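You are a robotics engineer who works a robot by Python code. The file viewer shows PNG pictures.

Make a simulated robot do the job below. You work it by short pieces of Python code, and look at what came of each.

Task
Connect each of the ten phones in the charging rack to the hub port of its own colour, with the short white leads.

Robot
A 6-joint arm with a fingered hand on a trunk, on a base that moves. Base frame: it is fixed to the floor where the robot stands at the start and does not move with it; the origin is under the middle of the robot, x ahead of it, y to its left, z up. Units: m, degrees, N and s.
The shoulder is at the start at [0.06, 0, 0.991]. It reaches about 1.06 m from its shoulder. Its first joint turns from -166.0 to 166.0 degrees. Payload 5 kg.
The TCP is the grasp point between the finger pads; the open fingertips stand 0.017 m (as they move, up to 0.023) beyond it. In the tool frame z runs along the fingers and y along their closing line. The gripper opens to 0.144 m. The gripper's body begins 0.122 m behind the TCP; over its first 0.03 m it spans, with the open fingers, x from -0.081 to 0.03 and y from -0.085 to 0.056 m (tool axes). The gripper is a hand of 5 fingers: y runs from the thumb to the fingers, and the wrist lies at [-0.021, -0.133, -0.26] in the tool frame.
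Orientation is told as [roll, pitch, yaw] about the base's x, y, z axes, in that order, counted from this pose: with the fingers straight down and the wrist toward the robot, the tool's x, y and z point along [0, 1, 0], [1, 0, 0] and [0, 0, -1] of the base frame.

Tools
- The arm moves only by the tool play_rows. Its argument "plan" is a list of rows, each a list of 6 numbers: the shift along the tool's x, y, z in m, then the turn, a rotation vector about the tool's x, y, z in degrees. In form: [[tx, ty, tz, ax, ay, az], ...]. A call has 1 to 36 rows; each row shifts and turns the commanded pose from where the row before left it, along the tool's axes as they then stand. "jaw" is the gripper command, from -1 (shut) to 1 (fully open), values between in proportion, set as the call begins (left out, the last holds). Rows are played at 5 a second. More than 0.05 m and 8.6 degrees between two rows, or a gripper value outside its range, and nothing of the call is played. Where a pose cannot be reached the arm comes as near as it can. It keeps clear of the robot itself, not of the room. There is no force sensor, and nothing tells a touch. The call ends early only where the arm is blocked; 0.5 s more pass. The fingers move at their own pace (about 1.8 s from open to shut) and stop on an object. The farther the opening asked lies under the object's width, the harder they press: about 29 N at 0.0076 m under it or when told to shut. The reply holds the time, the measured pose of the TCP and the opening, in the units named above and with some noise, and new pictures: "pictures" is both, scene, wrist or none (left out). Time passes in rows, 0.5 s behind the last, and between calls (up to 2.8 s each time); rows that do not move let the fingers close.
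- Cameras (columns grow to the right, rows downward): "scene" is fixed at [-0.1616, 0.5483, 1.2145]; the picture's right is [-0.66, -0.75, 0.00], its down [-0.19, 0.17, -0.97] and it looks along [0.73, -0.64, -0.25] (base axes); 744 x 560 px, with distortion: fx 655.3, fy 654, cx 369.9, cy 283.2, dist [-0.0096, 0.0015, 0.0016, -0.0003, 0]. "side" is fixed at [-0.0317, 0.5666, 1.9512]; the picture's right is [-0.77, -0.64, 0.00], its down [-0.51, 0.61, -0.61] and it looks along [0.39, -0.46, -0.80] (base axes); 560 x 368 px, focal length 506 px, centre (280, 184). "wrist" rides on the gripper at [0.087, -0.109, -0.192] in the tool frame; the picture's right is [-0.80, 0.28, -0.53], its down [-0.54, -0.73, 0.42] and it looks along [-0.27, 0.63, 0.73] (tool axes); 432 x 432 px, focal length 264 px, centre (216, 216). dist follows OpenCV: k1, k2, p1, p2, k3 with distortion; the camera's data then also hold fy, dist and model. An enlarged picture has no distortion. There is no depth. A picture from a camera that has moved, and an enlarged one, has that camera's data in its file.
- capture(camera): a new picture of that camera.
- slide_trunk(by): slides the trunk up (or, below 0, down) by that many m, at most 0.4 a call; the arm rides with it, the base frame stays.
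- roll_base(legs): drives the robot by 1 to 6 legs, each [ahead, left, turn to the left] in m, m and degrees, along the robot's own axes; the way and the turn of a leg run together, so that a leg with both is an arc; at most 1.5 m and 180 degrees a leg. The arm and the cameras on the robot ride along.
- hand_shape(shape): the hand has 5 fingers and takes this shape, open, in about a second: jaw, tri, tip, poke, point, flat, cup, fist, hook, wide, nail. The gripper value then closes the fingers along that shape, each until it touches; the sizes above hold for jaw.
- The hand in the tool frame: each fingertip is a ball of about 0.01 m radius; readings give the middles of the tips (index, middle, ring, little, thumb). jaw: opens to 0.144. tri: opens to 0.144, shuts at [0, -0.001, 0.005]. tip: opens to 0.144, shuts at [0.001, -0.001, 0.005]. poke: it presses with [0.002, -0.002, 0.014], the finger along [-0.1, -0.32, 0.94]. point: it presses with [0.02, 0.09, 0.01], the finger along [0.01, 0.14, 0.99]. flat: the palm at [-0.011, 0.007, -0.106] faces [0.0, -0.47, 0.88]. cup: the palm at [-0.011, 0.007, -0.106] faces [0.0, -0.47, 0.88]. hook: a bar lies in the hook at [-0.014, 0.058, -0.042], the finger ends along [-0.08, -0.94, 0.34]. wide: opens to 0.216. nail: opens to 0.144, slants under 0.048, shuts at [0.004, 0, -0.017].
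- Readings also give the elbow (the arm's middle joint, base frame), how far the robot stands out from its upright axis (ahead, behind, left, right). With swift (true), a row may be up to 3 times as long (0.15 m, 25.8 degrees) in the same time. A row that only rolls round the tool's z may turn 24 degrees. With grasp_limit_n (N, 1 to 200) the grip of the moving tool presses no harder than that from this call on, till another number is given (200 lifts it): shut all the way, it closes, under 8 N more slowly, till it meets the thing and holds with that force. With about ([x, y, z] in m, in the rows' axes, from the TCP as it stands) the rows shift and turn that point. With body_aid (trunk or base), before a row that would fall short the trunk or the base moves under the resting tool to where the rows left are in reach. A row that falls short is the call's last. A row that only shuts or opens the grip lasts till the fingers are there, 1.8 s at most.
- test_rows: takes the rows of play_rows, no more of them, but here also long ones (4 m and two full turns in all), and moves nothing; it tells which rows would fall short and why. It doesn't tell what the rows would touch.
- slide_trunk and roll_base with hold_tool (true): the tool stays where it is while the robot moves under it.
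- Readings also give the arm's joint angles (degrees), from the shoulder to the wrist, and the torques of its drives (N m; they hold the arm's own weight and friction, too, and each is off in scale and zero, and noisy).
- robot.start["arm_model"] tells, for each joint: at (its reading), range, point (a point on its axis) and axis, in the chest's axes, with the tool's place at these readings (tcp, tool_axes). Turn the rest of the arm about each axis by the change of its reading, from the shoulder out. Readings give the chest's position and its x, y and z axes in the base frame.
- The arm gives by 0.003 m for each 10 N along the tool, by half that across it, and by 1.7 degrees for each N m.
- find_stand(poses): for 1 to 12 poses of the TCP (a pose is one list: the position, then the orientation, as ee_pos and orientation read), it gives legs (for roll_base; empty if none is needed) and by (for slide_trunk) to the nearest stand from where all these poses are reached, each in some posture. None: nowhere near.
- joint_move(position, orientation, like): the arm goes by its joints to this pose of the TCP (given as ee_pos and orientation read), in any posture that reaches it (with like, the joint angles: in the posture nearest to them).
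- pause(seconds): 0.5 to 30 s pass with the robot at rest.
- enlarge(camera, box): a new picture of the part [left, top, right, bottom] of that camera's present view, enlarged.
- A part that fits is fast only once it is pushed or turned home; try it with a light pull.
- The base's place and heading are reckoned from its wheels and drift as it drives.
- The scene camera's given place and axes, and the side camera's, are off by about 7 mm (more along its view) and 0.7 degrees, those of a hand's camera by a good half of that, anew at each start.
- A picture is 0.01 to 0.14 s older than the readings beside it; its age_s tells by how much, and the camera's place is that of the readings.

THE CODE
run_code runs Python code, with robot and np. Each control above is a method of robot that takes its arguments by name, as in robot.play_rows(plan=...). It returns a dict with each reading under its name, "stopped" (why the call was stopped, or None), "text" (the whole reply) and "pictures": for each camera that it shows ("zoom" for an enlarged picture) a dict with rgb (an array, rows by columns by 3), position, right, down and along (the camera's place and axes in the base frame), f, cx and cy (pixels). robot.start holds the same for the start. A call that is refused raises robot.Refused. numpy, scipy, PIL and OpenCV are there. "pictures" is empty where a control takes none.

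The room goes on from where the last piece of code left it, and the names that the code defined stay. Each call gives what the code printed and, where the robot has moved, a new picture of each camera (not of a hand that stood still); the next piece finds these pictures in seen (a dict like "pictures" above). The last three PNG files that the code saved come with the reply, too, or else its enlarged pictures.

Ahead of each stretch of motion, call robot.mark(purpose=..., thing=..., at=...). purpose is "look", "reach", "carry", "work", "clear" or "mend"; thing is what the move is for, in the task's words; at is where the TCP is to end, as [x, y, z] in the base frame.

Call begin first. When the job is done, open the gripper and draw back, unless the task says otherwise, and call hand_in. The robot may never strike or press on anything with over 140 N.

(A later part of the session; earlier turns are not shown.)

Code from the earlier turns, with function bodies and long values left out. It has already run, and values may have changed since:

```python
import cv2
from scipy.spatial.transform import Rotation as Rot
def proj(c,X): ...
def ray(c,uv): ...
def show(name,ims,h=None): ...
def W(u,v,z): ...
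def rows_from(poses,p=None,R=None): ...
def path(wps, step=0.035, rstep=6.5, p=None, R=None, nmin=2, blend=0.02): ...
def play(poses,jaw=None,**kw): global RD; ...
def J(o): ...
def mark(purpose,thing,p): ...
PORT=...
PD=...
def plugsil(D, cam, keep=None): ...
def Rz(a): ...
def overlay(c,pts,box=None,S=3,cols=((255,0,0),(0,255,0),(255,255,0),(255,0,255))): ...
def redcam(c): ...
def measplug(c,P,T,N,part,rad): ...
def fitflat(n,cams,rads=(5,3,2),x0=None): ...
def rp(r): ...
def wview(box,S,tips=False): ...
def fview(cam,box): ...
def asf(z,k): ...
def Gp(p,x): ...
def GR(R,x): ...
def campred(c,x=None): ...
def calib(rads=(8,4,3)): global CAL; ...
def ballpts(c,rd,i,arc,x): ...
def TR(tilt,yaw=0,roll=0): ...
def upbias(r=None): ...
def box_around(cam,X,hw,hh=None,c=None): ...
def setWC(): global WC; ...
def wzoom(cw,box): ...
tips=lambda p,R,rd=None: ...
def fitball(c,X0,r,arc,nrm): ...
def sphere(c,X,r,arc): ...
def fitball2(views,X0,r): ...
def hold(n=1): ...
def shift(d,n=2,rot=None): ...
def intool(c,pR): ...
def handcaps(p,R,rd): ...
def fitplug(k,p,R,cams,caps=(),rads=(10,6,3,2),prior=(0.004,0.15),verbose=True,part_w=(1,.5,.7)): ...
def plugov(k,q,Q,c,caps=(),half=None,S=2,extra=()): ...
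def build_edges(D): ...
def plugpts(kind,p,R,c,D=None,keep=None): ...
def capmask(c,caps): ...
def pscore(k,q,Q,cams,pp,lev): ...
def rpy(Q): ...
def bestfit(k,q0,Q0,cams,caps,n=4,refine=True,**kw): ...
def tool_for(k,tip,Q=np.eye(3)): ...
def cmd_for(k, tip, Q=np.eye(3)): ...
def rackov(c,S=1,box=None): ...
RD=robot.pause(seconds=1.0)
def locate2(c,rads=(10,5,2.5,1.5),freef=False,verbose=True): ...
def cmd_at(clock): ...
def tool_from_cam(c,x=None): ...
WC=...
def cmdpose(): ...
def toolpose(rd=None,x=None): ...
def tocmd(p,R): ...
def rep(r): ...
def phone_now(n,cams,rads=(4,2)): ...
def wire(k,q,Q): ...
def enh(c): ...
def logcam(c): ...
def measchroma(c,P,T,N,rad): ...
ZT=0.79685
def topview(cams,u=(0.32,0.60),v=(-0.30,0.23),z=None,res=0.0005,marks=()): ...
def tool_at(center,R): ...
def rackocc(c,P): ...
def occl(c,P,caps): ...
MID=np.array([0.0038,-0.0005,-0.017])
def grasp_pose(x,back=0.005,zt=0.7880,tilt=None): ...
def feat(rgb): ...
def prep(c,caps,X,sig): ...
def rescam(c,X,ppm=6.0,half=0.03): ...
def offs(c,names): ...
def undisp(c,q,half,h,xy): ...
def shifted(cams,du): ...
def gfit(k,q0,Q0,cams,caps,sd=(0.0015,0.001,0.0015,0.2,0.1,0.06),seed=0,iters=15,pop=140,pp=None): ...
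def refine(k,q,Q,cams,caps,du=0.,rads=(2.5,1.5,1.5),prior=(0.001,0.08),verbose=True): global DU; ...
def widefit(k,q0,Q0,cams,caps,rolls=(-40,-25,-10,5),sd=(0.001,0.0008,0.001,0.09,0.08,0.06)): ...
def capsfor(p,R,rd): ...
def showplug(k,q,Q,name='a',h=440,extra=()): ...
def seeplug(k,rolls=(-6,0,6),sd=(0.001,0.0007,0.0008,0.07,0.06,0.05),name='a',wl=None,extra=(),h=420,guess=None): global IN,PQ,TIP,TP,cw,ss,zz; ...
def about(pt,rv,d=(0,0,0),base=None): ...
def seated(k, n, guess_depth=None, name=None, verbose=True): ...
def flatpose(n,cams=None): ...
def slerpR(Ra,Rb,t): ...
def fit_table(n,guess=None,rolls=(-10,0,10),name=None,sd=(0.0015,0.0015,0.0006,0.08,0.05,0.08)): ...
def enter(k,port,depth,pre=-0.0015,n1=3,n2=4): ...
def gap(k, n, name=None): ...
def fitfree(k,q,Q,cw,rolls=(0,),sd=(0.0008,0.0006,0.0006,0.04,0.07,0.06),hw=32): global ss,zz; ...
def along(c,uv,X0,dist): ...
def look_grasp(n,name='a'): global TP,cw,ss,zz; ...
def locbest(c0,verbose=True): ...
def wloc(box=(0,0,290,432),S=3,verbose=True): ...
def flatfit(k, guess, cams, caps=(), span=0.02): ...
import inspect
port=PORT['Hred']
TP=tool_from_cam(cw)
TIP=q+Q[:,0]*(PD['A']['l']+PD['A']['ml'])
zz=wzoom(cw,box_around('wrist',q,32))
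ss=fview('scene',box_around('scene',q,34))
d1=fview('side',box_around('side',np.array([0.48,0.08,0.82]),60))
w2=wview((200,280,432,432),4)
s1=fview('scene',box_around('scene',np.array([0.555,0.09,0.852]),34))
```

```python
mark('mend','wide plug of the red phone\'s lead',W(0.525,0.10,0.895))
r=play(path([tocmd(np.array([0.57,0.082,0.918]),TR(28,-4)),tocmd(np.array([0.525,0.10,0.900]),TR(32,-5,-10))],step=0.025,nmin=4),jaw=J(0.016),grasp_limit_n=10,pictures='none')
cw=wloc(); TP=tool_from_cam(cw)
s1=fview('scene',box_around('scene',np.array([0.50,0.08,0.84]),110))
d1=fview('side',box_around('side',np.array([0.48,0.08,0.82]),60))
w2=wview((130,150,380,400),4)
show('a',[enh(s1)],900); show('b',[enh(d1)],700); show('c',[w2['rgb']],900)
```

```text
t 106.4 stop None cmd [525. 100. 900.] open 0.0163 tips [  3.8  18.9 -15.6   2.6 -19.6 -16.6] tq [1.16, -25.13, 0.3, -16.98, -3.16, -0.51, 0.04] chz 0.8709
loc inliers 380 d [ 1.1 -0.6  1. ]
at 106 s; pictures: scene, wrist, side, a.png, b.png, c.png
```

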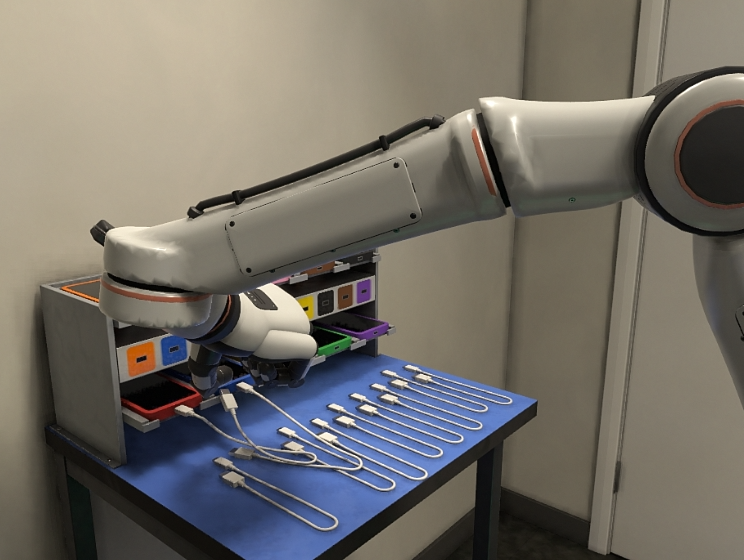

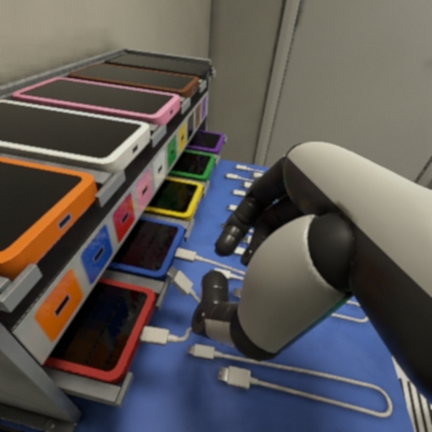

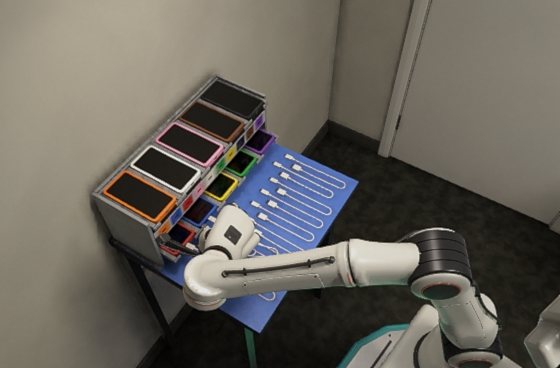

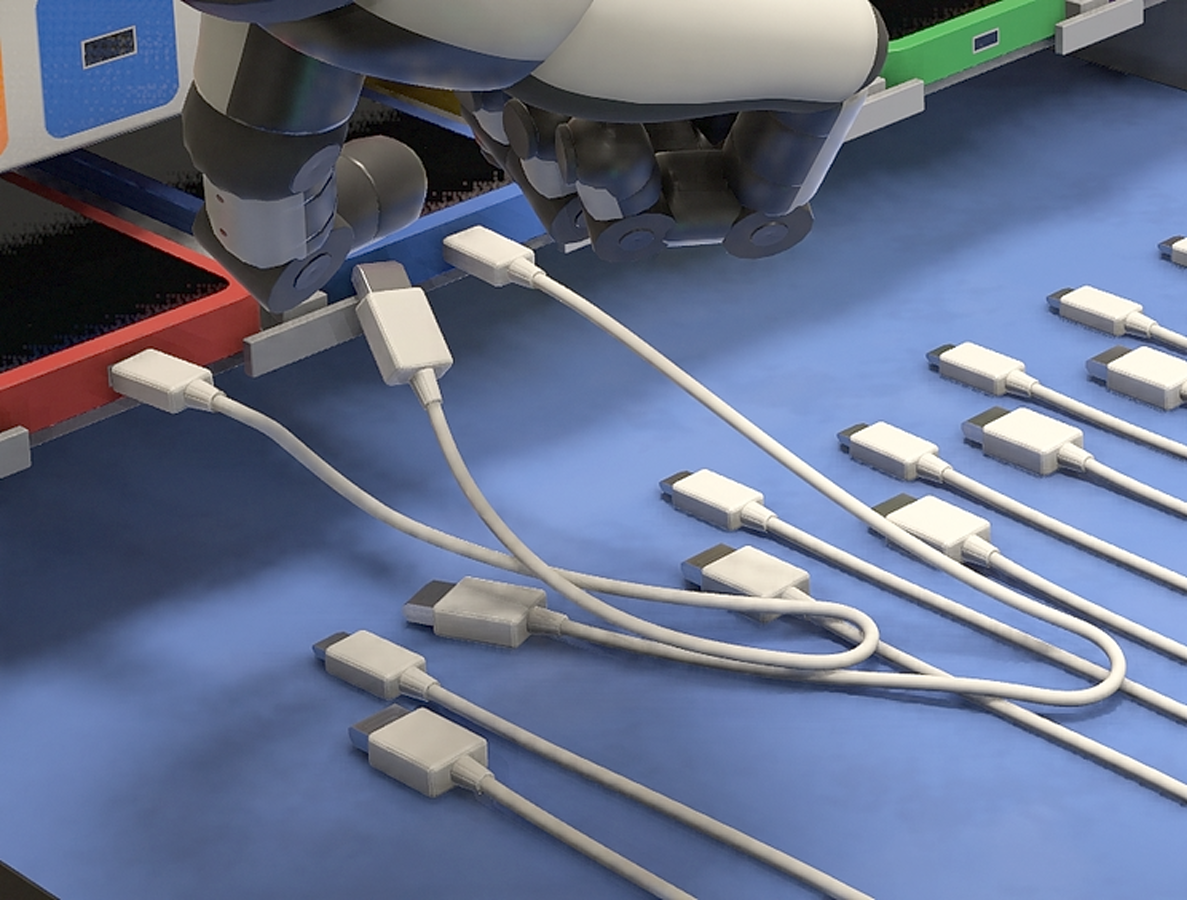

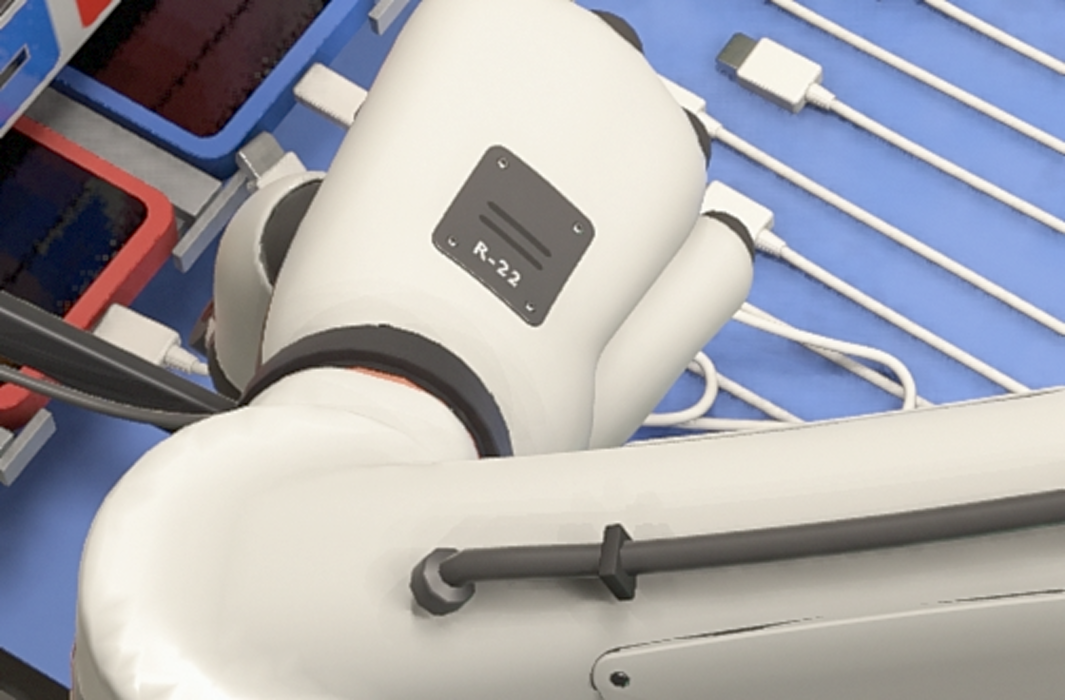

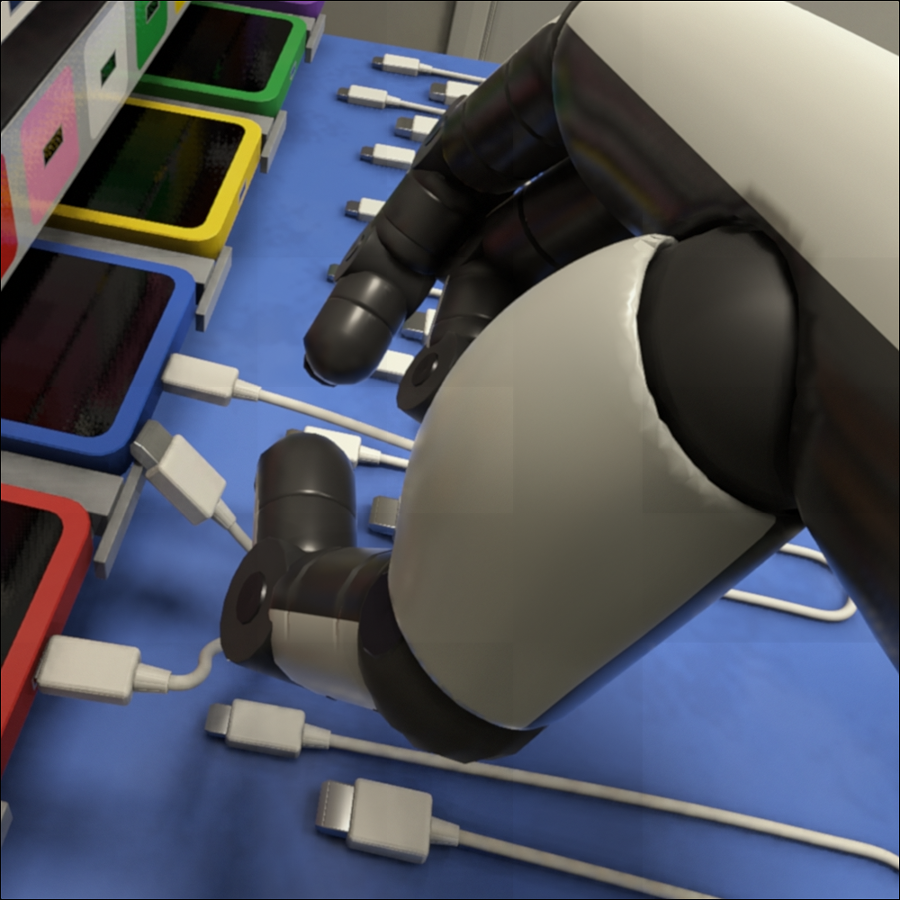

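```python
Q0=Rot.from_euler('xyz',[0,-42,-12],degrees=True).as_matrix()
q,Q=fitfree('A',np.array([0.557,0.089,0.853]),Q0,cw,rolls=(-8,0,8),sd=(0.0015,0.0015,0.0015,0.1,0.1,0.1))
A0pose=(q,Q)
a1=overlay(zz,[plugpts('A',q,Q,zz)[0][::2]],[0,0,432,432],1); a2=overlay(enh(ss),[plugpts('A',q,Q,ss)[0][::2]],[0,0,744,564],1)
show('a',[a1,a2],560)
p,R=TP; f=np.array(RD['fingertips'])
g=lambda im:(255*(im['rgb']/255.)**0.45).astype(np.uint8)
zi=wzoom(cw,box_around('wrist',p+R@f[0],24)); zt_=wzoom(cw,box_around('wrist',p+R@f[4],24))
st=fview('scene',box_around('scene',p+R@(f[4]+[0,-0.01,0]),34))
show('b',[g(zi),g(zt_),g(st)],560)
```

```text
[558.76  88.53 855.75] [ 16.3 -40.2 -13.1] 65.2 0.73
   [558.92  88.46 855.65] [ 15.7 -40.1 -13.1] 64.3 0.75
   [558.58  88.66 855.85] [ 15.3 -40.5 -12.9] 62.0 0.44
  ref [558.99  88.39 855.65] [ 15.9 -40.  -13.2] du 0.86 n [58, 80] med 0.24 sd [0.07 0.05 0.05 0.21 0.25 0.19]
at 106 s; pictures: a.png, b.png
```

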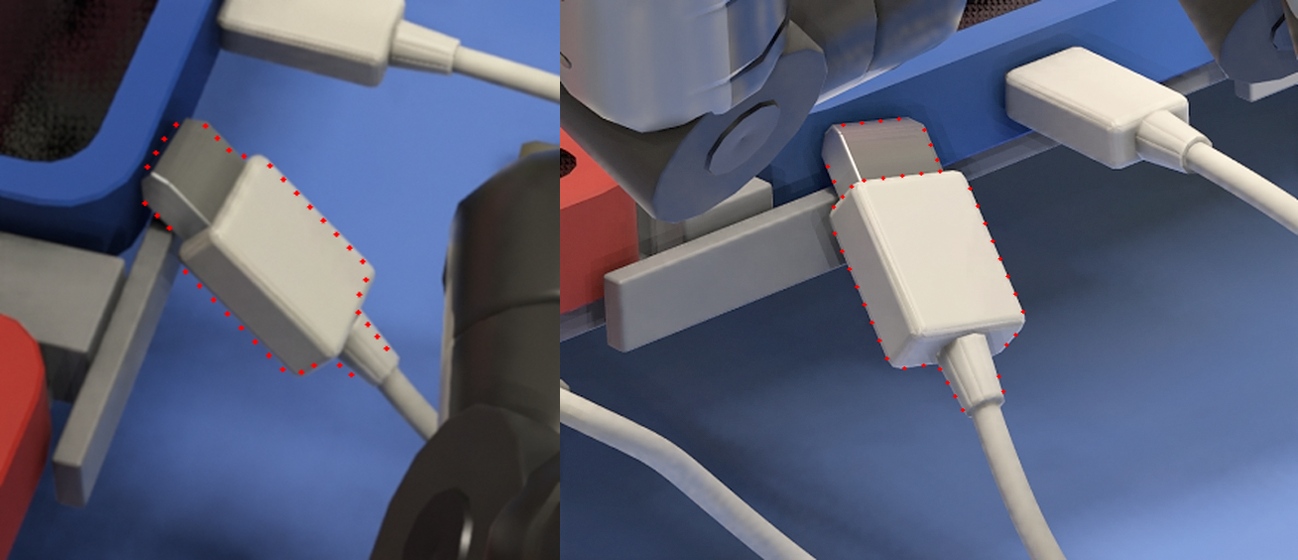

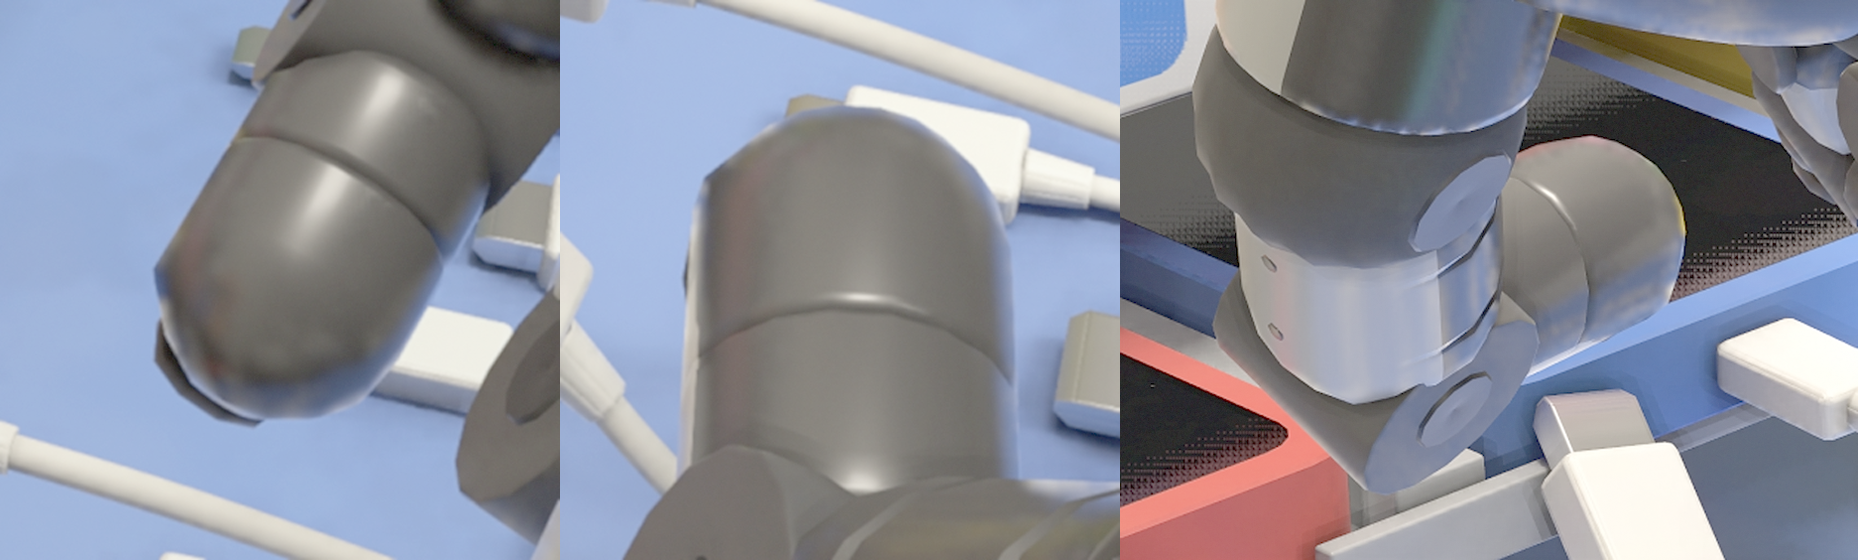

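```python
def dense(P,n=400):
    from scipy.interpolate import splprep,splev
    t,_=splprep(np.array(P,float).T,s=0,k=min(3,len(P)-1)); return np.array(splev(np.linspace(0,1,n),t)).T
def tricurve(c1,P1,h1,c2,P2,h2,n=60):
    A=dense(P1,n)*c1['rgb'].shape[0]/h1; B=dense(P2,500)*c2['rgb'].shape[0]/h2
    a=np.array([ray(c1,x) for x in A]); b=np.array([ray(c2,x) for x in B]); w=c1['p']-c2['p']
    ab=a@b.T; aw=(a@w)[:,None]; bw=(b@w)[None]; s=(ab*bw-aw)/(1-ab**2); t=(bw-ab*aw)/(1-ab**2)
    X=c1['p']+s[...,None]*a[:,None]; Dm=np.linalg.norm(X-(c2['p']+t[...,None]*b[None]),axis=2)
    C=Dm.copy()**2; C[0]+=(np.arange(500)*1e-4)**2; back=np.zeros(C.shape,int)
    for i in range(1,n):
        st=np.linalg.norm(X[i][:,None]-X[i-1][None],axis=2)**2*0.05+np.where(np.arange(500)[:,None]>=np.arange(500)[None],0,1)+C[i-1][None]
        back[i]=st.argmin(1); C[i]+=st.min(1)
    j=C[-1].argmin(); out=[]
    for i in range(n-1,-1,-1): out.append(X[i,j]); j=back[i,j]
    return np.array(out[::-1])
d0=fview('side',box_around('side',np.array([0.48,0.10,0.82]),80))
RED=tricurve(s1,[(450,460),(480,510),(520,552),(580,597),(650,632),(720,652),(800,662),(850,658),(872,638),(855,615),(800,607),(700,598),(600,583),(520,563),(440,540),(380,512),(320,470),(270,428),(222,403)],900,
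  d1,[(345,275),(362,303),(390,335),(420,358),(460,382),(520,403),(600,417),(660,420),(700,410),(713,385),(705,360),(670,349),(600,353),(500,362),(420,362),(340,360),(250,358),(225,368),(195,368)],700)
BLUE=tricurve(s1,[(540,280),(620,335),(700,398),(790,463),(880,525),(960,573),(1040,610),(1100,640),(1118,672),(1090,697),(1000,688),(850,678),(700,655),(570,628)],900,
  d0,[(447,143),(520,188),(600,232),(680,270),(750,293),(810,307),(838,335),(822,367),(750,363),(620,352),(508,337)],700)
print(np.round(RED[::3]*1000)); print(np.round(BLUE[::3]*1000)); print([np.linalg.norm(np.diff(c,axis=0),axis=1).sum() for c in (RED,BLUE)])
```

```text
[[536.  94. 833.]
 [521.  98. 826.]
 [507.  97. 820.]
 [493.  94. 814.]
 [481.  89. 808.]
 [469.  82. 805.]
 [456.  76. 804.]
 [444.  69. 803.]
 [439.  54. 803.]
 [456.  50. 805.]
 [468.  57. 804.]
 [478.  67. 806.]
 [488.  77. 809.]
 [499.  86. 812.]
 [509.  95. 816.]
 [519. 104. 820.]
 [529. 112. 825.]
 [537. 120. 834.]
 [539. 131. 846.]
 [538. 144. 861.]]
[[540.  62. 867.]
 [522.  61. 862.]
 [507.  59. 856.]
 [493.  56. 849.]
 [480.  52. 842.]
 [466.  49. 836.]
 [453.  44. 829.]
 [441.  40. 822.]
 [429.  33. 816.]
 [419.  26. 809.]
 [404.  21. 807.]
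 [391.  24. 800.]
 [392.  43. 802.]
 [404.  50. 804.]
 [421.  53. 801.]
 [437.  58. 797.]
 [450.  65. 797.]
 [462.  73. 799.]
 [474.  82. 801.]
 [488.  89. 803.]]
[np.float64(0.3019969063252075), np.float64(0.31304898775865736)]
at 106 s; pictures: 1087_zoom.png
```

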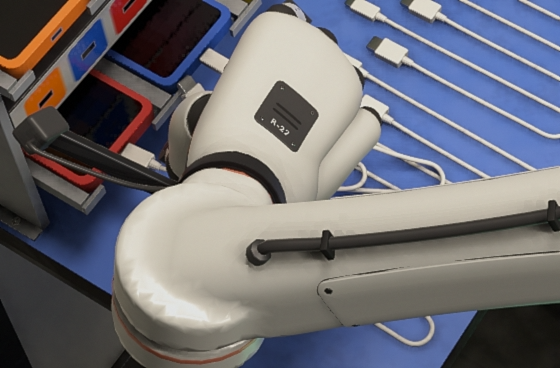

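```python
def handmodel(op=0.016):
    h=(op-0.016)/2*1000
    M={'index':[((3.8,19+h,-15.6),10.3),((5,38+.8*h,-30),12),((6,60+.5*h,-56),13),((8,58,-103),14)],
       'thumb':[((2.6,-19.6-h,-16.8),11.3),((-0.5,-51-.8*h,-30),15),((0,-56-.4*h,-66),17),((0,-45,-120),26)],
       'middle':[((-11,-5,-67),10),((-15,8,-46),12),((-18,42,-55),13),((-18,55,-103),14)],
       'ring':[((-35,-10,-79),10),((-38,2,-57),12),((-42,36,-62),13),((-42,52,-106),14)],
       'little':[((-52,-12,-88),9),((-57,0,-72),11),((-68,28,-74),12),((-66,45,-112),13)],
       'palm':[((8,45,-112),18),((5,-30,-150),26),((-50,-30,-150),26),((-62,40,-118),18)]}
    o={}
    for k,v in M.items():
        P=np.array([a for a,_ in v])/1000; r=np.array([b for _,b in v])/1000; s=np.linspace(0,len(v)-1,10*(len(v)-1)+1)
        o[k]=(np.stack([np.interp(s,np.arange(len(v)),P[:,i]) for i in range(3)],1),np.interp(s,np.arange(len(v)),r))
    return o
def clear(p,R,pts,r0=0.0018,op=0.016):
    return {k:round(float((np.linalg.norm((p+P@R.T)[:,None]-pts[None],axis=2)-r[:,None]).min()-r0)*1000,1) for k,(P,r) in handmodel(op).items()}
def lowest(p,R,op=0.016): return {k:round(float(((p+P@R.T)[:,2]-r).min()-ZT)*1000,1) for k,(P,r) in handmodel(op).items()}
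def boxpts(k,q,Q):
    D=PD[k]; g=np.array([[x,y,z] for x in np.linspace(-D['l'],D['l'],7) for y in (-D['w'],0,D['w']) for z in (-D['h'],D['h'])]+[[-D['l']-x,y,z] for x in (.003,.008) for y,z in ((.0026,0),(-.0026,0),(0,.0026),(0,-.0026))])
    return q+g@Q.T
def drawhand(c,p,R,op=0.016):
    im=enh(c).copy()
    for k,(P,r) in handmodel(op).items():
        X=p+P@R.T; uv=proj(c,X); rr=c['f']*r/np.linalg.norm(X-c['p'],axis=1)
        for a,b in list(zip(uv,rr))[::10]: cv2.circle(im,(int(a[0]),int(a[1])),int(b),(255,0,0),1)
    return im
s3=fview('scene',box_around('scene',TP[0]+[-0.02,0,0.04],90))
show('a',[drawhand(s3,*TP),drawhand(wzoom(cw,[150,110,400,360]),*TP)],700)
q,Q=A0pose; bl=boxpts('C',PORT['Pblue']-[.011,0,0],np.eye(3)); rd=boxpts('C',PORT['Pred']-[.011,0,0],np.eye(3))
for rt in (-8,0,8):
  for rr in (-20,-30,-40,-50):
    for sk in (0,-10):
        R=Q@Rot.from_euler('x',rr,degrees=True).as_matrix()@TR(rt,sk); c=q-Q[:,0]*0.021-R[:,2]*0.006; p=c-R@MID
        print(rt,rr,sk,'blue',min(clear(p,R,BLUE[:25]).values()),min(clear(p,R,bl,0).values()),'redC',clear(p,R,RED[42:])['thumb'],clear(p,R,rd,0)['thumb'],'low',min(lowest(p,R).values()))
```

```text
Traceback (most recent call last):
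  File "code116", line 27, in <module>
    show('a',[drawhand(s3,*TP),drawhand(wzoom(cw,[150,110,400,360]),*TP)],700)
              ~~~~~~~~^^^^^^^^
  File "code116", line 24, in drawhand
    for a,b in list(zip(uv,rr))[::10]: cv2.circle(im,(int(a[0]),int(a[1])),int(b),(255,0,0),1)
                                       ~~~~~~~~~~^^^^^^^^^^^^^^^^^^^^^^^^^^^^^^^^^^^^^^^^^^^^^
cv2.error: OpenCV(4.12.0) :-1: error: (-5:Bad argument) in function 'circle'
> Overload resolution failed:
>  - img is not a numpy array, neither a scalar
>  - Expected Ptr<cv::UMat> for argument 'img'
at 106 s; pictures: 1088_zoom.png
```

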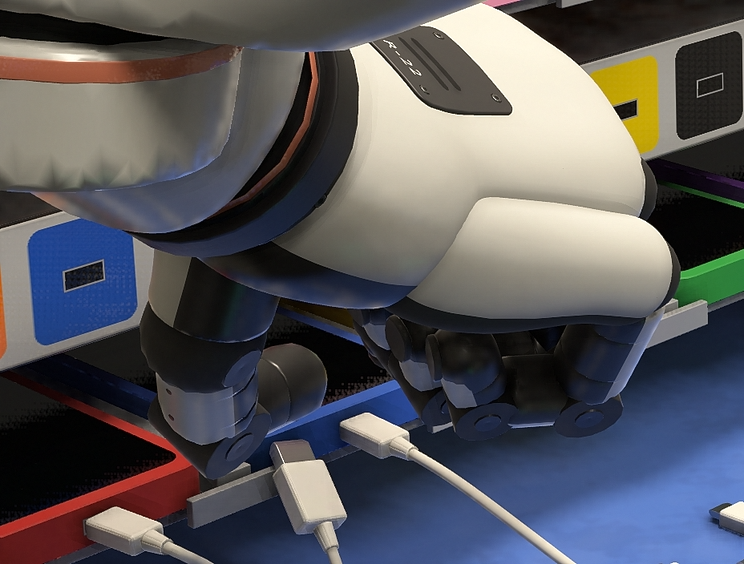

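```python
def drawhand(c,p,R,op=0.016):
    im=np.ascontiguousarray(enh(c)['rgb']).copy()
    for k,(P,r) in handmodel(op).items():
        X=p+P@R.T; uv=proj(c,X); rr=c['f']*r/np.linalg.norm(X-c['p'],axis=1)
        for a,b in list(zip(uv,rr))[::10]: cv2.circle(im,(int(a[0]),int(a[1])),int(b),(255,0,0),1)
    return im
show('a',[drawhand(s3,*TP),drawhand(wzoom(cw,[150,110,400,360]),*TP)],800)
q,Q=A0pose; bl=boxpts('C',PORT['Pblue']-[.011,0,0],np.eye(3)); rd=boxpts('C',PORT['Pred']-[.011,0,0],np.eye(3))
for rt in (-8,0,8):
  for rr in (-20,-30,-40,-50):
    for sk in (0,-10):
        R=Q@Rot.from_euler('x',rr,degrees=True).as_matrix()@TR(rt,sk); c=q-Q[:,0]*0.021-R[:,2]*0.006; p=c-R@MID
        print(rt,rr,sk,'blue',min(clear(p,R,BLUE[:25]).values()),min(clear(p,R,bl,0).values()),'redC',clear(p,R,RED[42:])['thumb'],clear(p,R,rd,0)['thumb'],'low',min(lowest(p,R).values()))
```

```text
-8 -20 0 blue -9.8 6.6 redC -16.2 -10.4 low 37.2
-8 -20 -10 blue -11.0 12.0 redC -11.0 -11.9 low 37.8
-8 -30 0 blue -9.7 8.8 redC -12.2 -13.7 low 34.3
-8 -30 -10 blue -9.4 13.8 redC -9.9 -14.6 low 36.8
-8 -40 0 blue -2.9 11.5 redC -4.1 -11.4 low 27.1
-8 -40 -10 blue -2.2 15.8 redC -3.0 -14.3 low 32.9
-8 -50 0 blue 3.7 14.7 redC 2.5 -5.3 low 19.9
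-8 -50 -10 blue 4.5 18.2 redC 4.4 -11.8 low 25.8
0 -20 0 blue -10.3 8.6 redC -12.4 -7.2 low 36.6
0 -20 -10 blue -11.7 13.9 redC -14.8 -13.1 low 33.7
0 -30 0 blue -9.5 10.6 redC -8.4 -8.8 low 32.3
0 -30 -10 blue -8.1 15.5 redC -12.6 -14.5 low 34.5
0 -40 0 blue -2.6 13.0 redC -2.1 -5.2 low 25.0
0 -40 -10 blue -1.3 17.1 redC -4.2 -13.6 low 30.7
0 -50 0 blue 4.0 15.7 redC 1.7 -1.4 low 17.9
0 -50 -10 blue 5.5 19.2 redC 3.6 -6.8 low 23.6
8 -20 0 blue -11.2 10.4 redC -12.4 -3.6 low 23.6
8 -20 -10 blue -11.8 15.5 redC -15.8 -11.1 low 20.4
8 -30 0 blue -9.0 12.2 redC -7.4 -3.7 low 26.3
8 -30 -10 blue -7.3 16.9 redC -10.3 -11.7 low 21.2
8 -40 0 blue -2.1 14.2 redC -2.8 0.6 low 22.8
8 -40 -10 blue -0.4 18.3 redC -2.2 -7.9 low 20.7
8 -50 0 blue 4.2 16.6 redC 1.1 4.8 low 15.8
8 -50 -10 blue 6.1 20.0 redC 4.5 -1.6 low 18.9
at 106 s; pictures: a.png
```

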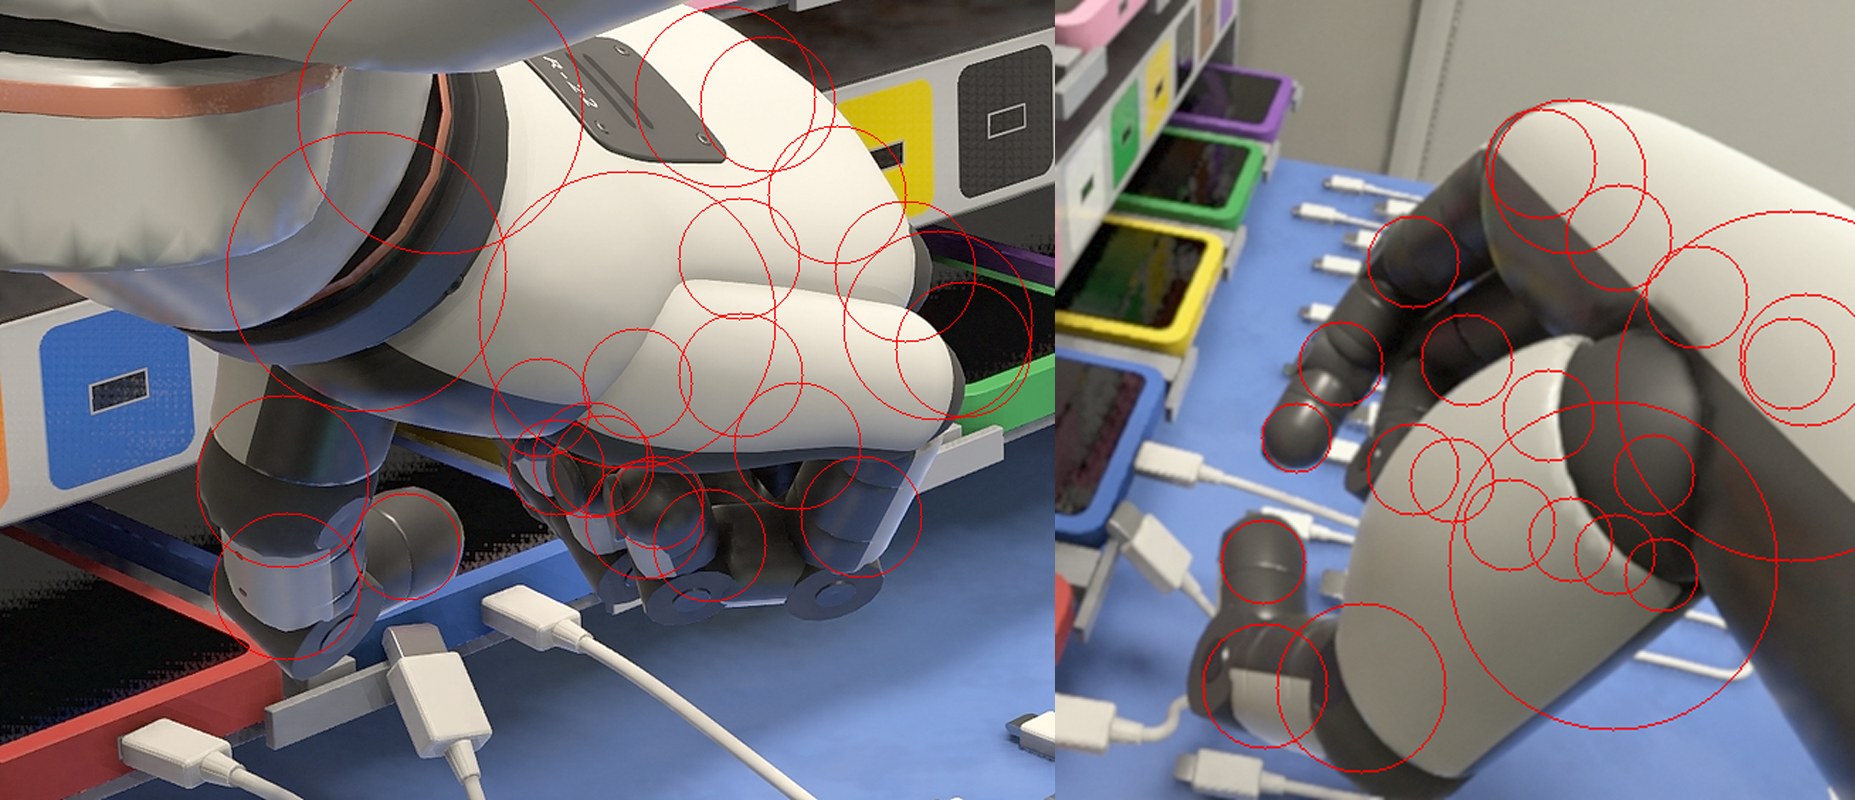

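```python
src=inspect.getsource(handmodel).replace("((-15,8,-46),12),((-18,42,-55),13)","((-17,10,-38),12),((-20,42,-52),13)").replace("((-38,2,-57),12),((-42,36,-62),13)","((-41,0,-50),12),((-44,34,-58),13)").replace("((-57,0,-72),11),((-68,28,-74),12),((-66,45,-112),13)","((-60,-4,-63),11),((-70,22,-66),12),((-66,38,-108),13)")
exec(src)
def t2pose(q,Q,rt,rr,sk,dx=0.021,dz=0.006):
    R=Q@Rot.from_euler('x',rr,degrees=True).as_matrix()@TR(rt,sk); c=q-Q[:,0]*dx-R[:,2]*dz; return c-R@MID,R
for rt,rr,sk in [(8,-45,0),(8,-45,5),(12,-45,3),(8,-50,3),(5,-47,5)]:
    p,R=t2pose(q,Q,rt,rr,sk)
    print(rt,rr,sk,np.round(p*1000),'wrist',np.round((p+R@[-.021,-.133,-.26])*1000),'cam',np.round((p+R@WC['p'])*1000))
    for d in (0,0.01,0.02,0.035):
        pp_=p-R[:,2]*d
        print('    ',d,'blue',min(clear(pp_,R,BLUE[:25],op=.012).values()),min(clear(pp_,R,bl,0,op=.012).values()),'redC',clear(pp_,R,RED[42:],op=.012)['thumb'],clear(pp_,R,rd,0,op=.012)['thumb'],'low',min(lowest(pp_,R).values()))
p,R=t2pose(q,Q,8,-46,4)
P=path([tocmd(p-R[:,2]*0.035+[-0.005,0,0.01],R),tocmd(p-R[:,2]*0.012,R)],step=0.02)
print(len(P),robot.test_rows(plan=rows_from(P))['text'])
```

```text
8 -45 0 [546.  85. 833.] wrist [460. 352. 918.] cam [558. 284. 969.]
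     0 blue 2.0 16.0 redC -1.9 2.2 low 16.3
     0.01 blue 10.4 22.4 redC -8.2 2.4 low 22.1
     0.02 blue 18.8 29.6 redC -12.8 2.4 low 27.8
     0.035 blue 31.5 42.0 redC -7.4 -0.8 low 36.4
8 -45 5 [546.  85. 833.] wrist [449. 350. 912.] cam [553. 289. 961.]
     0 blue 1.6 14.2 redC -3.7 6.0 low 16.8
     0.01 blue 10.0 21.1 redC -10.0 5.6 low 22.5
     0.02 blue 18.4 28.6 redC -12.3 5.3 low 28.3
     0.035 blue 31.0 41.1 redC -5.2 2.6 low 37.0
12 -45 3 [547.  85. 834.] wrist [442. 350. 901.] cam [543. 291. 958.]
     0 blue 1.7 15.4 redC -3.2 7.4 low 12.5
     0.01 blue 10.2 22.3 redC -9.7 7.2 low 17.8
     0.02 blue 18.6 29.8 redC -11.6 7.0 low 23.1
     0.035 blue 31.2 42.5 redC -3.6 4.7 low 30.9
8 -50 3 [546.  84. 834.] wrist [469. 359. 899.] cam [568. 294. 951.]
     0 blue 4.9 16.3 redC -0.8 6.6 low 14.2
     0.01 blue 13.3 23.3 redC -7.0 6.7 low 19.7
     0.02 blue 21.7 30.9 redC -11.9 6.7 low 25.1
     0.035 blue 34.4 43.7 redC -7.4 2.1 low 33.2
5 -47 5 [546.  85. 833.] wrist [464. 354. 916.] cam [567. 289. 959.]
     0 blue 3.0 14.4 redC -2.6 4.5 low 16.2
     0.01 blue 11.3 21.3 redC -8.6 4.6 low 22.2
     0.02 blue 19.7 28.8 redC -13.8 4.4 low 28.2
     0.035 blue 32.4 41.3 redC -8.0 0.2 low 37.2
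7 every row is in reach
fingertips at the last pose, as now bent (base frame): [[0.506, 0.16, 0.865], [0.472, 0.208, 0.872], [0.45, 0.216, 0.861], [0.434, 0.222, 0.854], [0.518, 0.193, 0.848]]
at 106 s; pictures: scene, wrist, side
```

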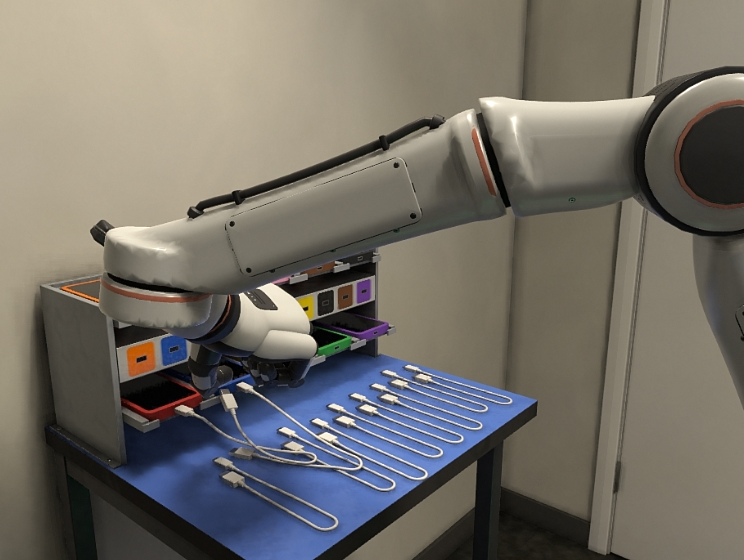

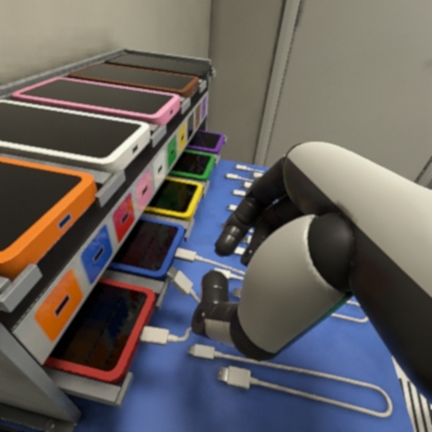

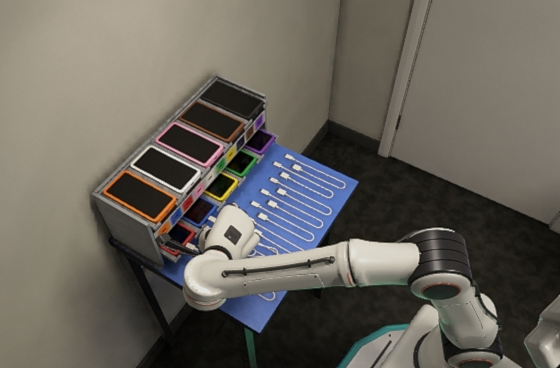

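```python
def contact(p,R,pts,k='thumb',op=0.012):
    P,r=handmodel(op)[k]; X=p+P@R.T; D=np.linalg.norm(X[:,None]-pts[None],axis=2)-r[:,None]-0.0018; i,j=np.unravel_index(D.argmin(),D.shape)
    return round(D.min()*1000,1),i,np.round((pts[j]-X[i])*1000),np.round(pts[j]*1000)
p,R=t2pose(q,Q,8,-46,2)
print('tips',np.round((p+R@[.0038,.017,-.0156])*1000),np.round((p+R@[.0026,-.0176,-.0168])*1000))
AS=np.vstack([q-Q[:,0]*s for s in (0.019,0.023,0.027)]+[RED[:14]]); ab=boxpts('A',q,Q)
for dr in [(0,0,1),(-.5,0,.85),(-.7,.2,.7),(-.85,.1,.5),(-.3,.3,.9)]:
    dr=np.array(dr)/np.linalg.norm(dr); print(dr)
    for d in (0,0.008,0.016,0.025,0.04):
        pp_=p+dr*d
        print('   ',d,'blue',min(clear(pp_,R,BLUE[:25],op=.012).values()),min(clear(pp_,R,bl,0,op=.012).values()),'redC',*contact(pp_,R,RED[40:]),'rplug',clear(pp_,R,rd,0,op=.012)['thumb'],'A',min(clear(pp_,R,AS,op=.012).values()),min(clear(pp_,R,ab,0,op=.012).values()))
```

```text
tips [532.  81. 852.] [548. 109. 838.]
[0. 0. 1.]
    0 blue 2.4 15.5 redC -2.2 4 [-12.   2.   3.] [538. 124. 837.] rplug 4.2 A 4.8 4.1
    0.008 blue 4.8 13.7 redC -3.0 5 [-12.   2.  -0.] [539. 127. 842.] rplug -2.1 A 4.6 0.8
    0.016 blue 7.4 13.3 redC -5.4 16 [-3. -7. 10.] [541. 151. 867.] rplug -7.8 A 7.2 0.1
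    0.025 blue 10.7 15.7 redC -10.7 15 [-5. -5.  3.] [541. 151. 867.] rplug -14.8 A 12.9 3.1
    0.04 blue 20.6 24.2 redC -5.6 13 [-8.  1. -9.] [541. 151. 867.] rplug -11.7 A 25.4 12.3
[-0.507   0.      0.8619]
    0 blue 2.4 15.5 redC -2.2 4 [-12.   2.   3.] [538. 124. 837.] rplug 4.2 A 4.8 4.1
    0.008 blue 5.0 16.4 redC -7.0 5 [-8.  2.  1.] [539. 127. 842.] rplug 0.0 A 4.0 3.5
    0.016 blue 7.8 18.1 redC -10.9 7 [-5. -1.  0.] [539. 131. 846.] rplug -4.2 A 6.7 3.2
    0.025 blue 11.1 22.3 redC -14.0 8 [-1.  0. -2.] [539. 136. 851.] rplug -6.7 A 12.3 7.3
    0.04 blue 20.8 32.7 redC -11.2 10 [ 4.  2. -3.] [538. 144. 861.] rplug -3.2 A 24.6 19.2
[-0.6931  0.198   0.6931]
    0 blue 2.4 15.5 redC -2.2 4 [-12.   2.   3.] [538. 124. 837.] rplug 4.2 A 4.8 4.1
    0.008 blue 6.4 18.8 redC -8.3 5 [-6.  0.  2.] [539. 127. 842.] rplug 2.3 A 5.3 5.3
    0.016 blue 10.4 22.5 redC -12.7 6 [-1. -1.  2.] [539. 131. 846.] rplug 0.4 A 8.8 8.0
    0.025 blue 14.9 28.3 redC -11.0 7 [ 4. -2.  2.] [539. 136. 851.] rplug -0.2 A 14.9 13.1
    0.04 blue 24.8 40.1 redC -3.8 9 [12. -2.  3.] [538. 144. 861.] rplug 2.8 A 27.6 25.2
[-0.8575  0.1009  0.5044]
    0 blue 2.4 15.5 redC -2.2 4 [-12.   2.   3.] [538. 124. 837.] rplug 4.2 A 4.8 4.1
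    0.008 blue 5.7 19.5 redC -9.3 4 [-5.  1. -1.] [538. 124. 837.] rplug 3.6 A 4.1 5.0
    0.016 blue 9.0 23.8 redC -13.0 5 [ 2.  0. -0.] [539. 127. 842.] rplug 3.7 A 6.5 8.5
    0.025 blue 12.5 29.9 redC -6.3 7 [ 9. -3.  1.] [539. 131. 846.] rplug 5.8 A 12.2 14.9
    0.04 blue 20.3 42.0 redC 3.6 9 [19. -3.  6.] [538. 140. 857.] rplug 12.3 A 23.1 27.3
[-0.3015  0.3015  0.9045]
    0 blue 2.4 15.5 redC -2.2 4 [-12.   2.   3.] [538. 124. 837.] rplug 4.2 A 4.8 4.1
    0.008 blue 7.2 17.2 redC -5.6 5 [-9. -1.  1.] [539. 127. 842.] rplug 0.5 A 6.7 4.2
    0.016 blue 12.0 19.8 redC -7.9 5 [-7.  1. -2.] [539. 131. 846.] rplug -3.5 A 10.8 5.9
    0.025 blue 17.5 24.7 redC -9.0 7 [-6.  0.  2.] [538. 140. 857.] rplug -8.2 A 17.3 10.5
    0.04 blue 28.6 35.6 redC -16.1 9 [-0.  0. -0.] [541. 151. 867.] rplug -13.5 A 30.1 22.4
at 106 s; pictures: none, as the robot has not moved
```

```python
r=robot.hand_shape(shape='tip'); print(r['stopped'])
Rpre=Q@Rot.from_euler('x',-8,degrees=True).as_matrix()@TR(14)
cpre=q-Q[:,0]*0.018+Q[:,2]*0.048
print(np.round(cpre*1000))
r=play(path([tocmd(cpre-Rpre@np.array([.001,-.001,.005]),Rpre)],step=0.02,nmin=7),jaw=J(0.022),pictures='none')
cw=wloc(); TP=tool_from_cam(cw); print((TP[0]-cmdpose()[0])*1000); print(np.round(np.array(RD['fingertips'])*1000,1))
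s3=fview('scene',box_around('scene',TP[0]+[-0.02,0,0.0],90)); w3=wzoom(cw,[140,110,390,360]); d3=fview('side',box_around('side',TP[0],50))
show('a',[enh(s3),enh(w3)],800); show('b',[enh(d3)],600)
```

```text
None
[514.  86. 879.]
t 109.2 stop None cmd [508.9  85.  881.5] open 0.0284 tips [  1.1  22.7   6.1   0.5 -26.8   5. ] tq [1.36, -20.82, 0.24, -17.13, -2.92, 0.12, -0.25] chz 0.8709
loc inliers 413 d [ 0.  -1.  -0.9]
[0.4796 1.2622 1.2512]
[[  1.1  22.7   6.1]
 [-12.3  -4.9 -66.6]
 [-34.5  -9.4 -79.3]
 [-50.4 -12.  -87.8]
 [  0.5 -26.8   5. ]]
at 109 s; pictures: scene, wrist, side, a.png, b.png
```

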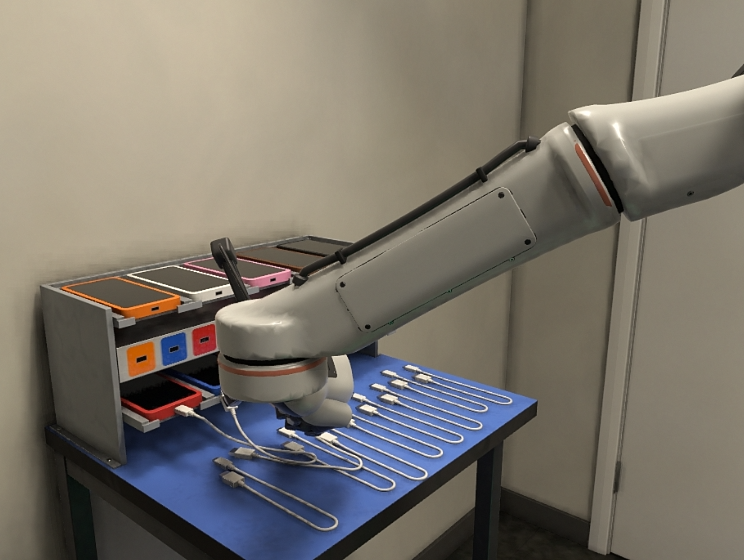

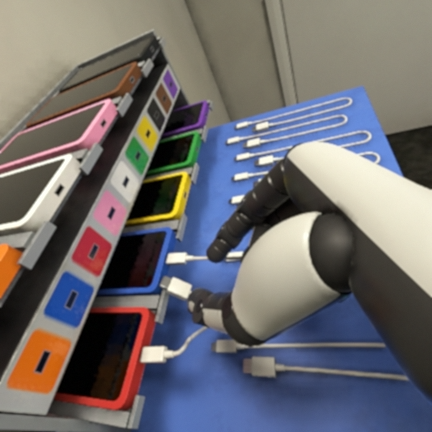

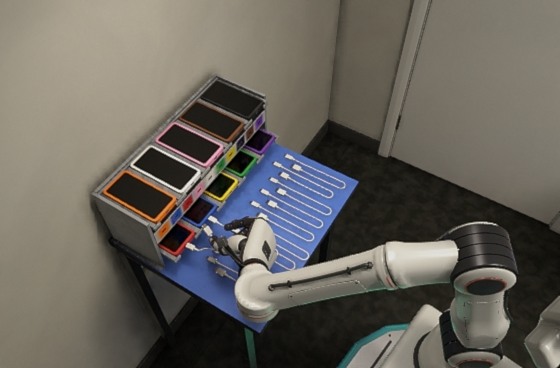

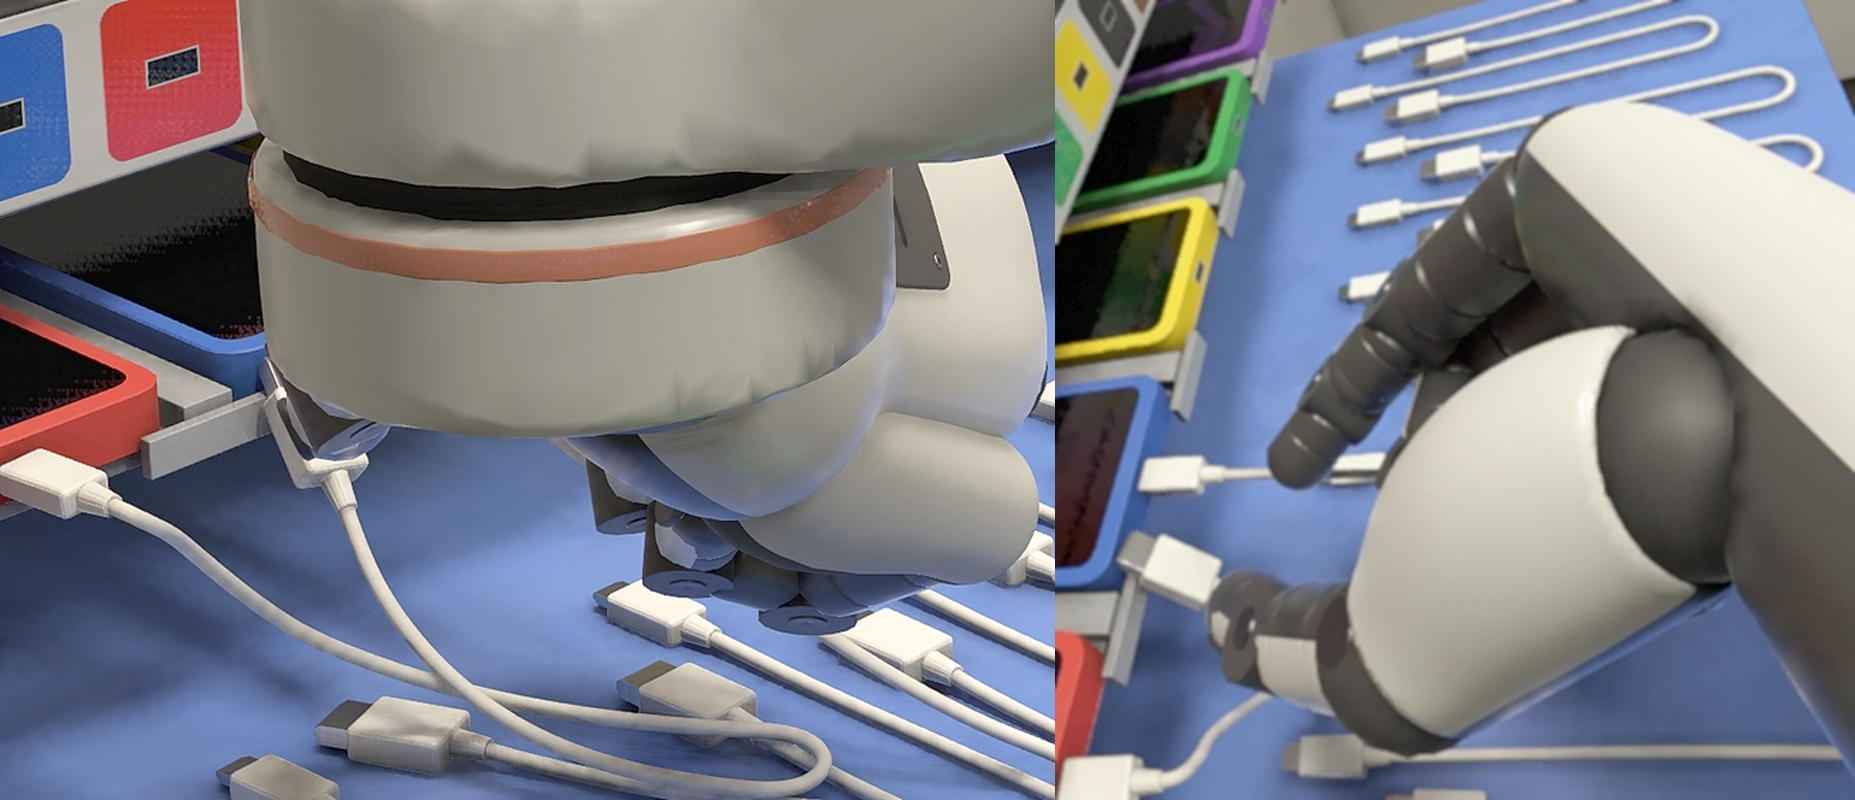

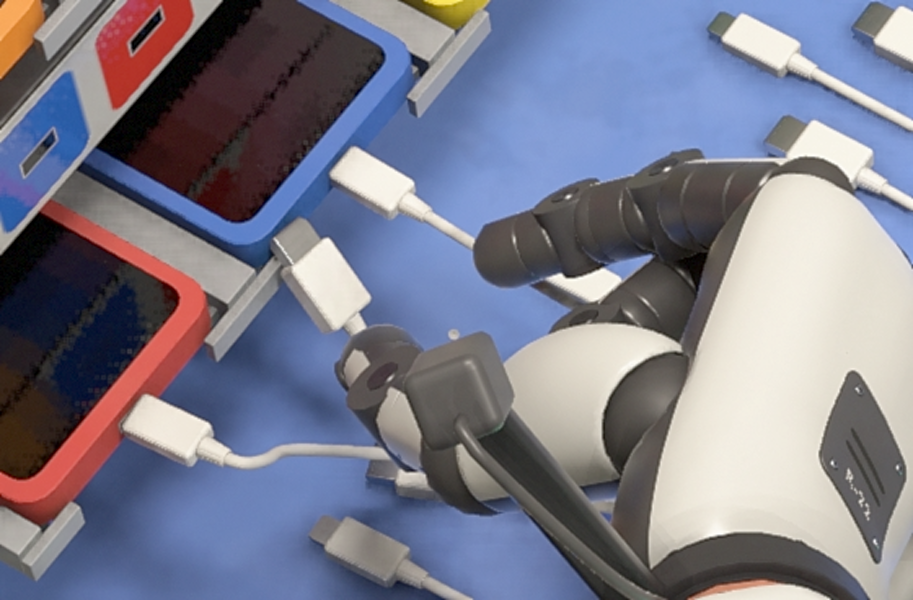

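```python
p,R=TP
def tri2(c1,a,h1,c2,b,h2):
    r1=ray(c1,np.array(a)*c1['rgb'].shape[0]/h1); r2=ray(c2,np.array(b)*c2['rgb'].shape[0]/h2)
    s=np.linalg.lstsq(np.c_[r1,-r2],c2['p']-c1['p'],rcond=None)[0]; X1=c1['p']+s[0]*r1; X2=c2['p']+s[1]*r2
    return (X1+X2)/2,np.linalg.norm(X1-X2)
for nm,a,b in [('iDIP',(265,378),(568,192)),('iPIP',(330,285),(668,165)),('tIP',(190,630),(383,375))]:
    X,e=tri2(w3,a,800,d3,b,600); print(nm,np.round(R.T@(X-p)*1000,1),round(e*1000,1))
tc=dict(p=WC['p'],R=WC['R'],f=w3['f'],cx=w3['cx'],cy=w3['cy']); d=ray(tc,np.array((280,645))*w3['rgb'].shape[0]/800)
for xf in (.012,.016,.02): print(np.round((tc['p']+d*(xf-tc['p'][0])/d[0])*1000))
print(RD['opening'])
```

```text
iDIP [10.2 39.6 -9.2] 1.1
iPIP [ 16.6  48.8 -46.8] 0.4
tIP [ 14.8 -44.9 -28. ] 0.8
[ 12. -53. -63.]
[ 16. -56. -70.]
[ 20. -59. -76.]
0.0284
at 109 s; pictures: none, as the robot has not moved
```

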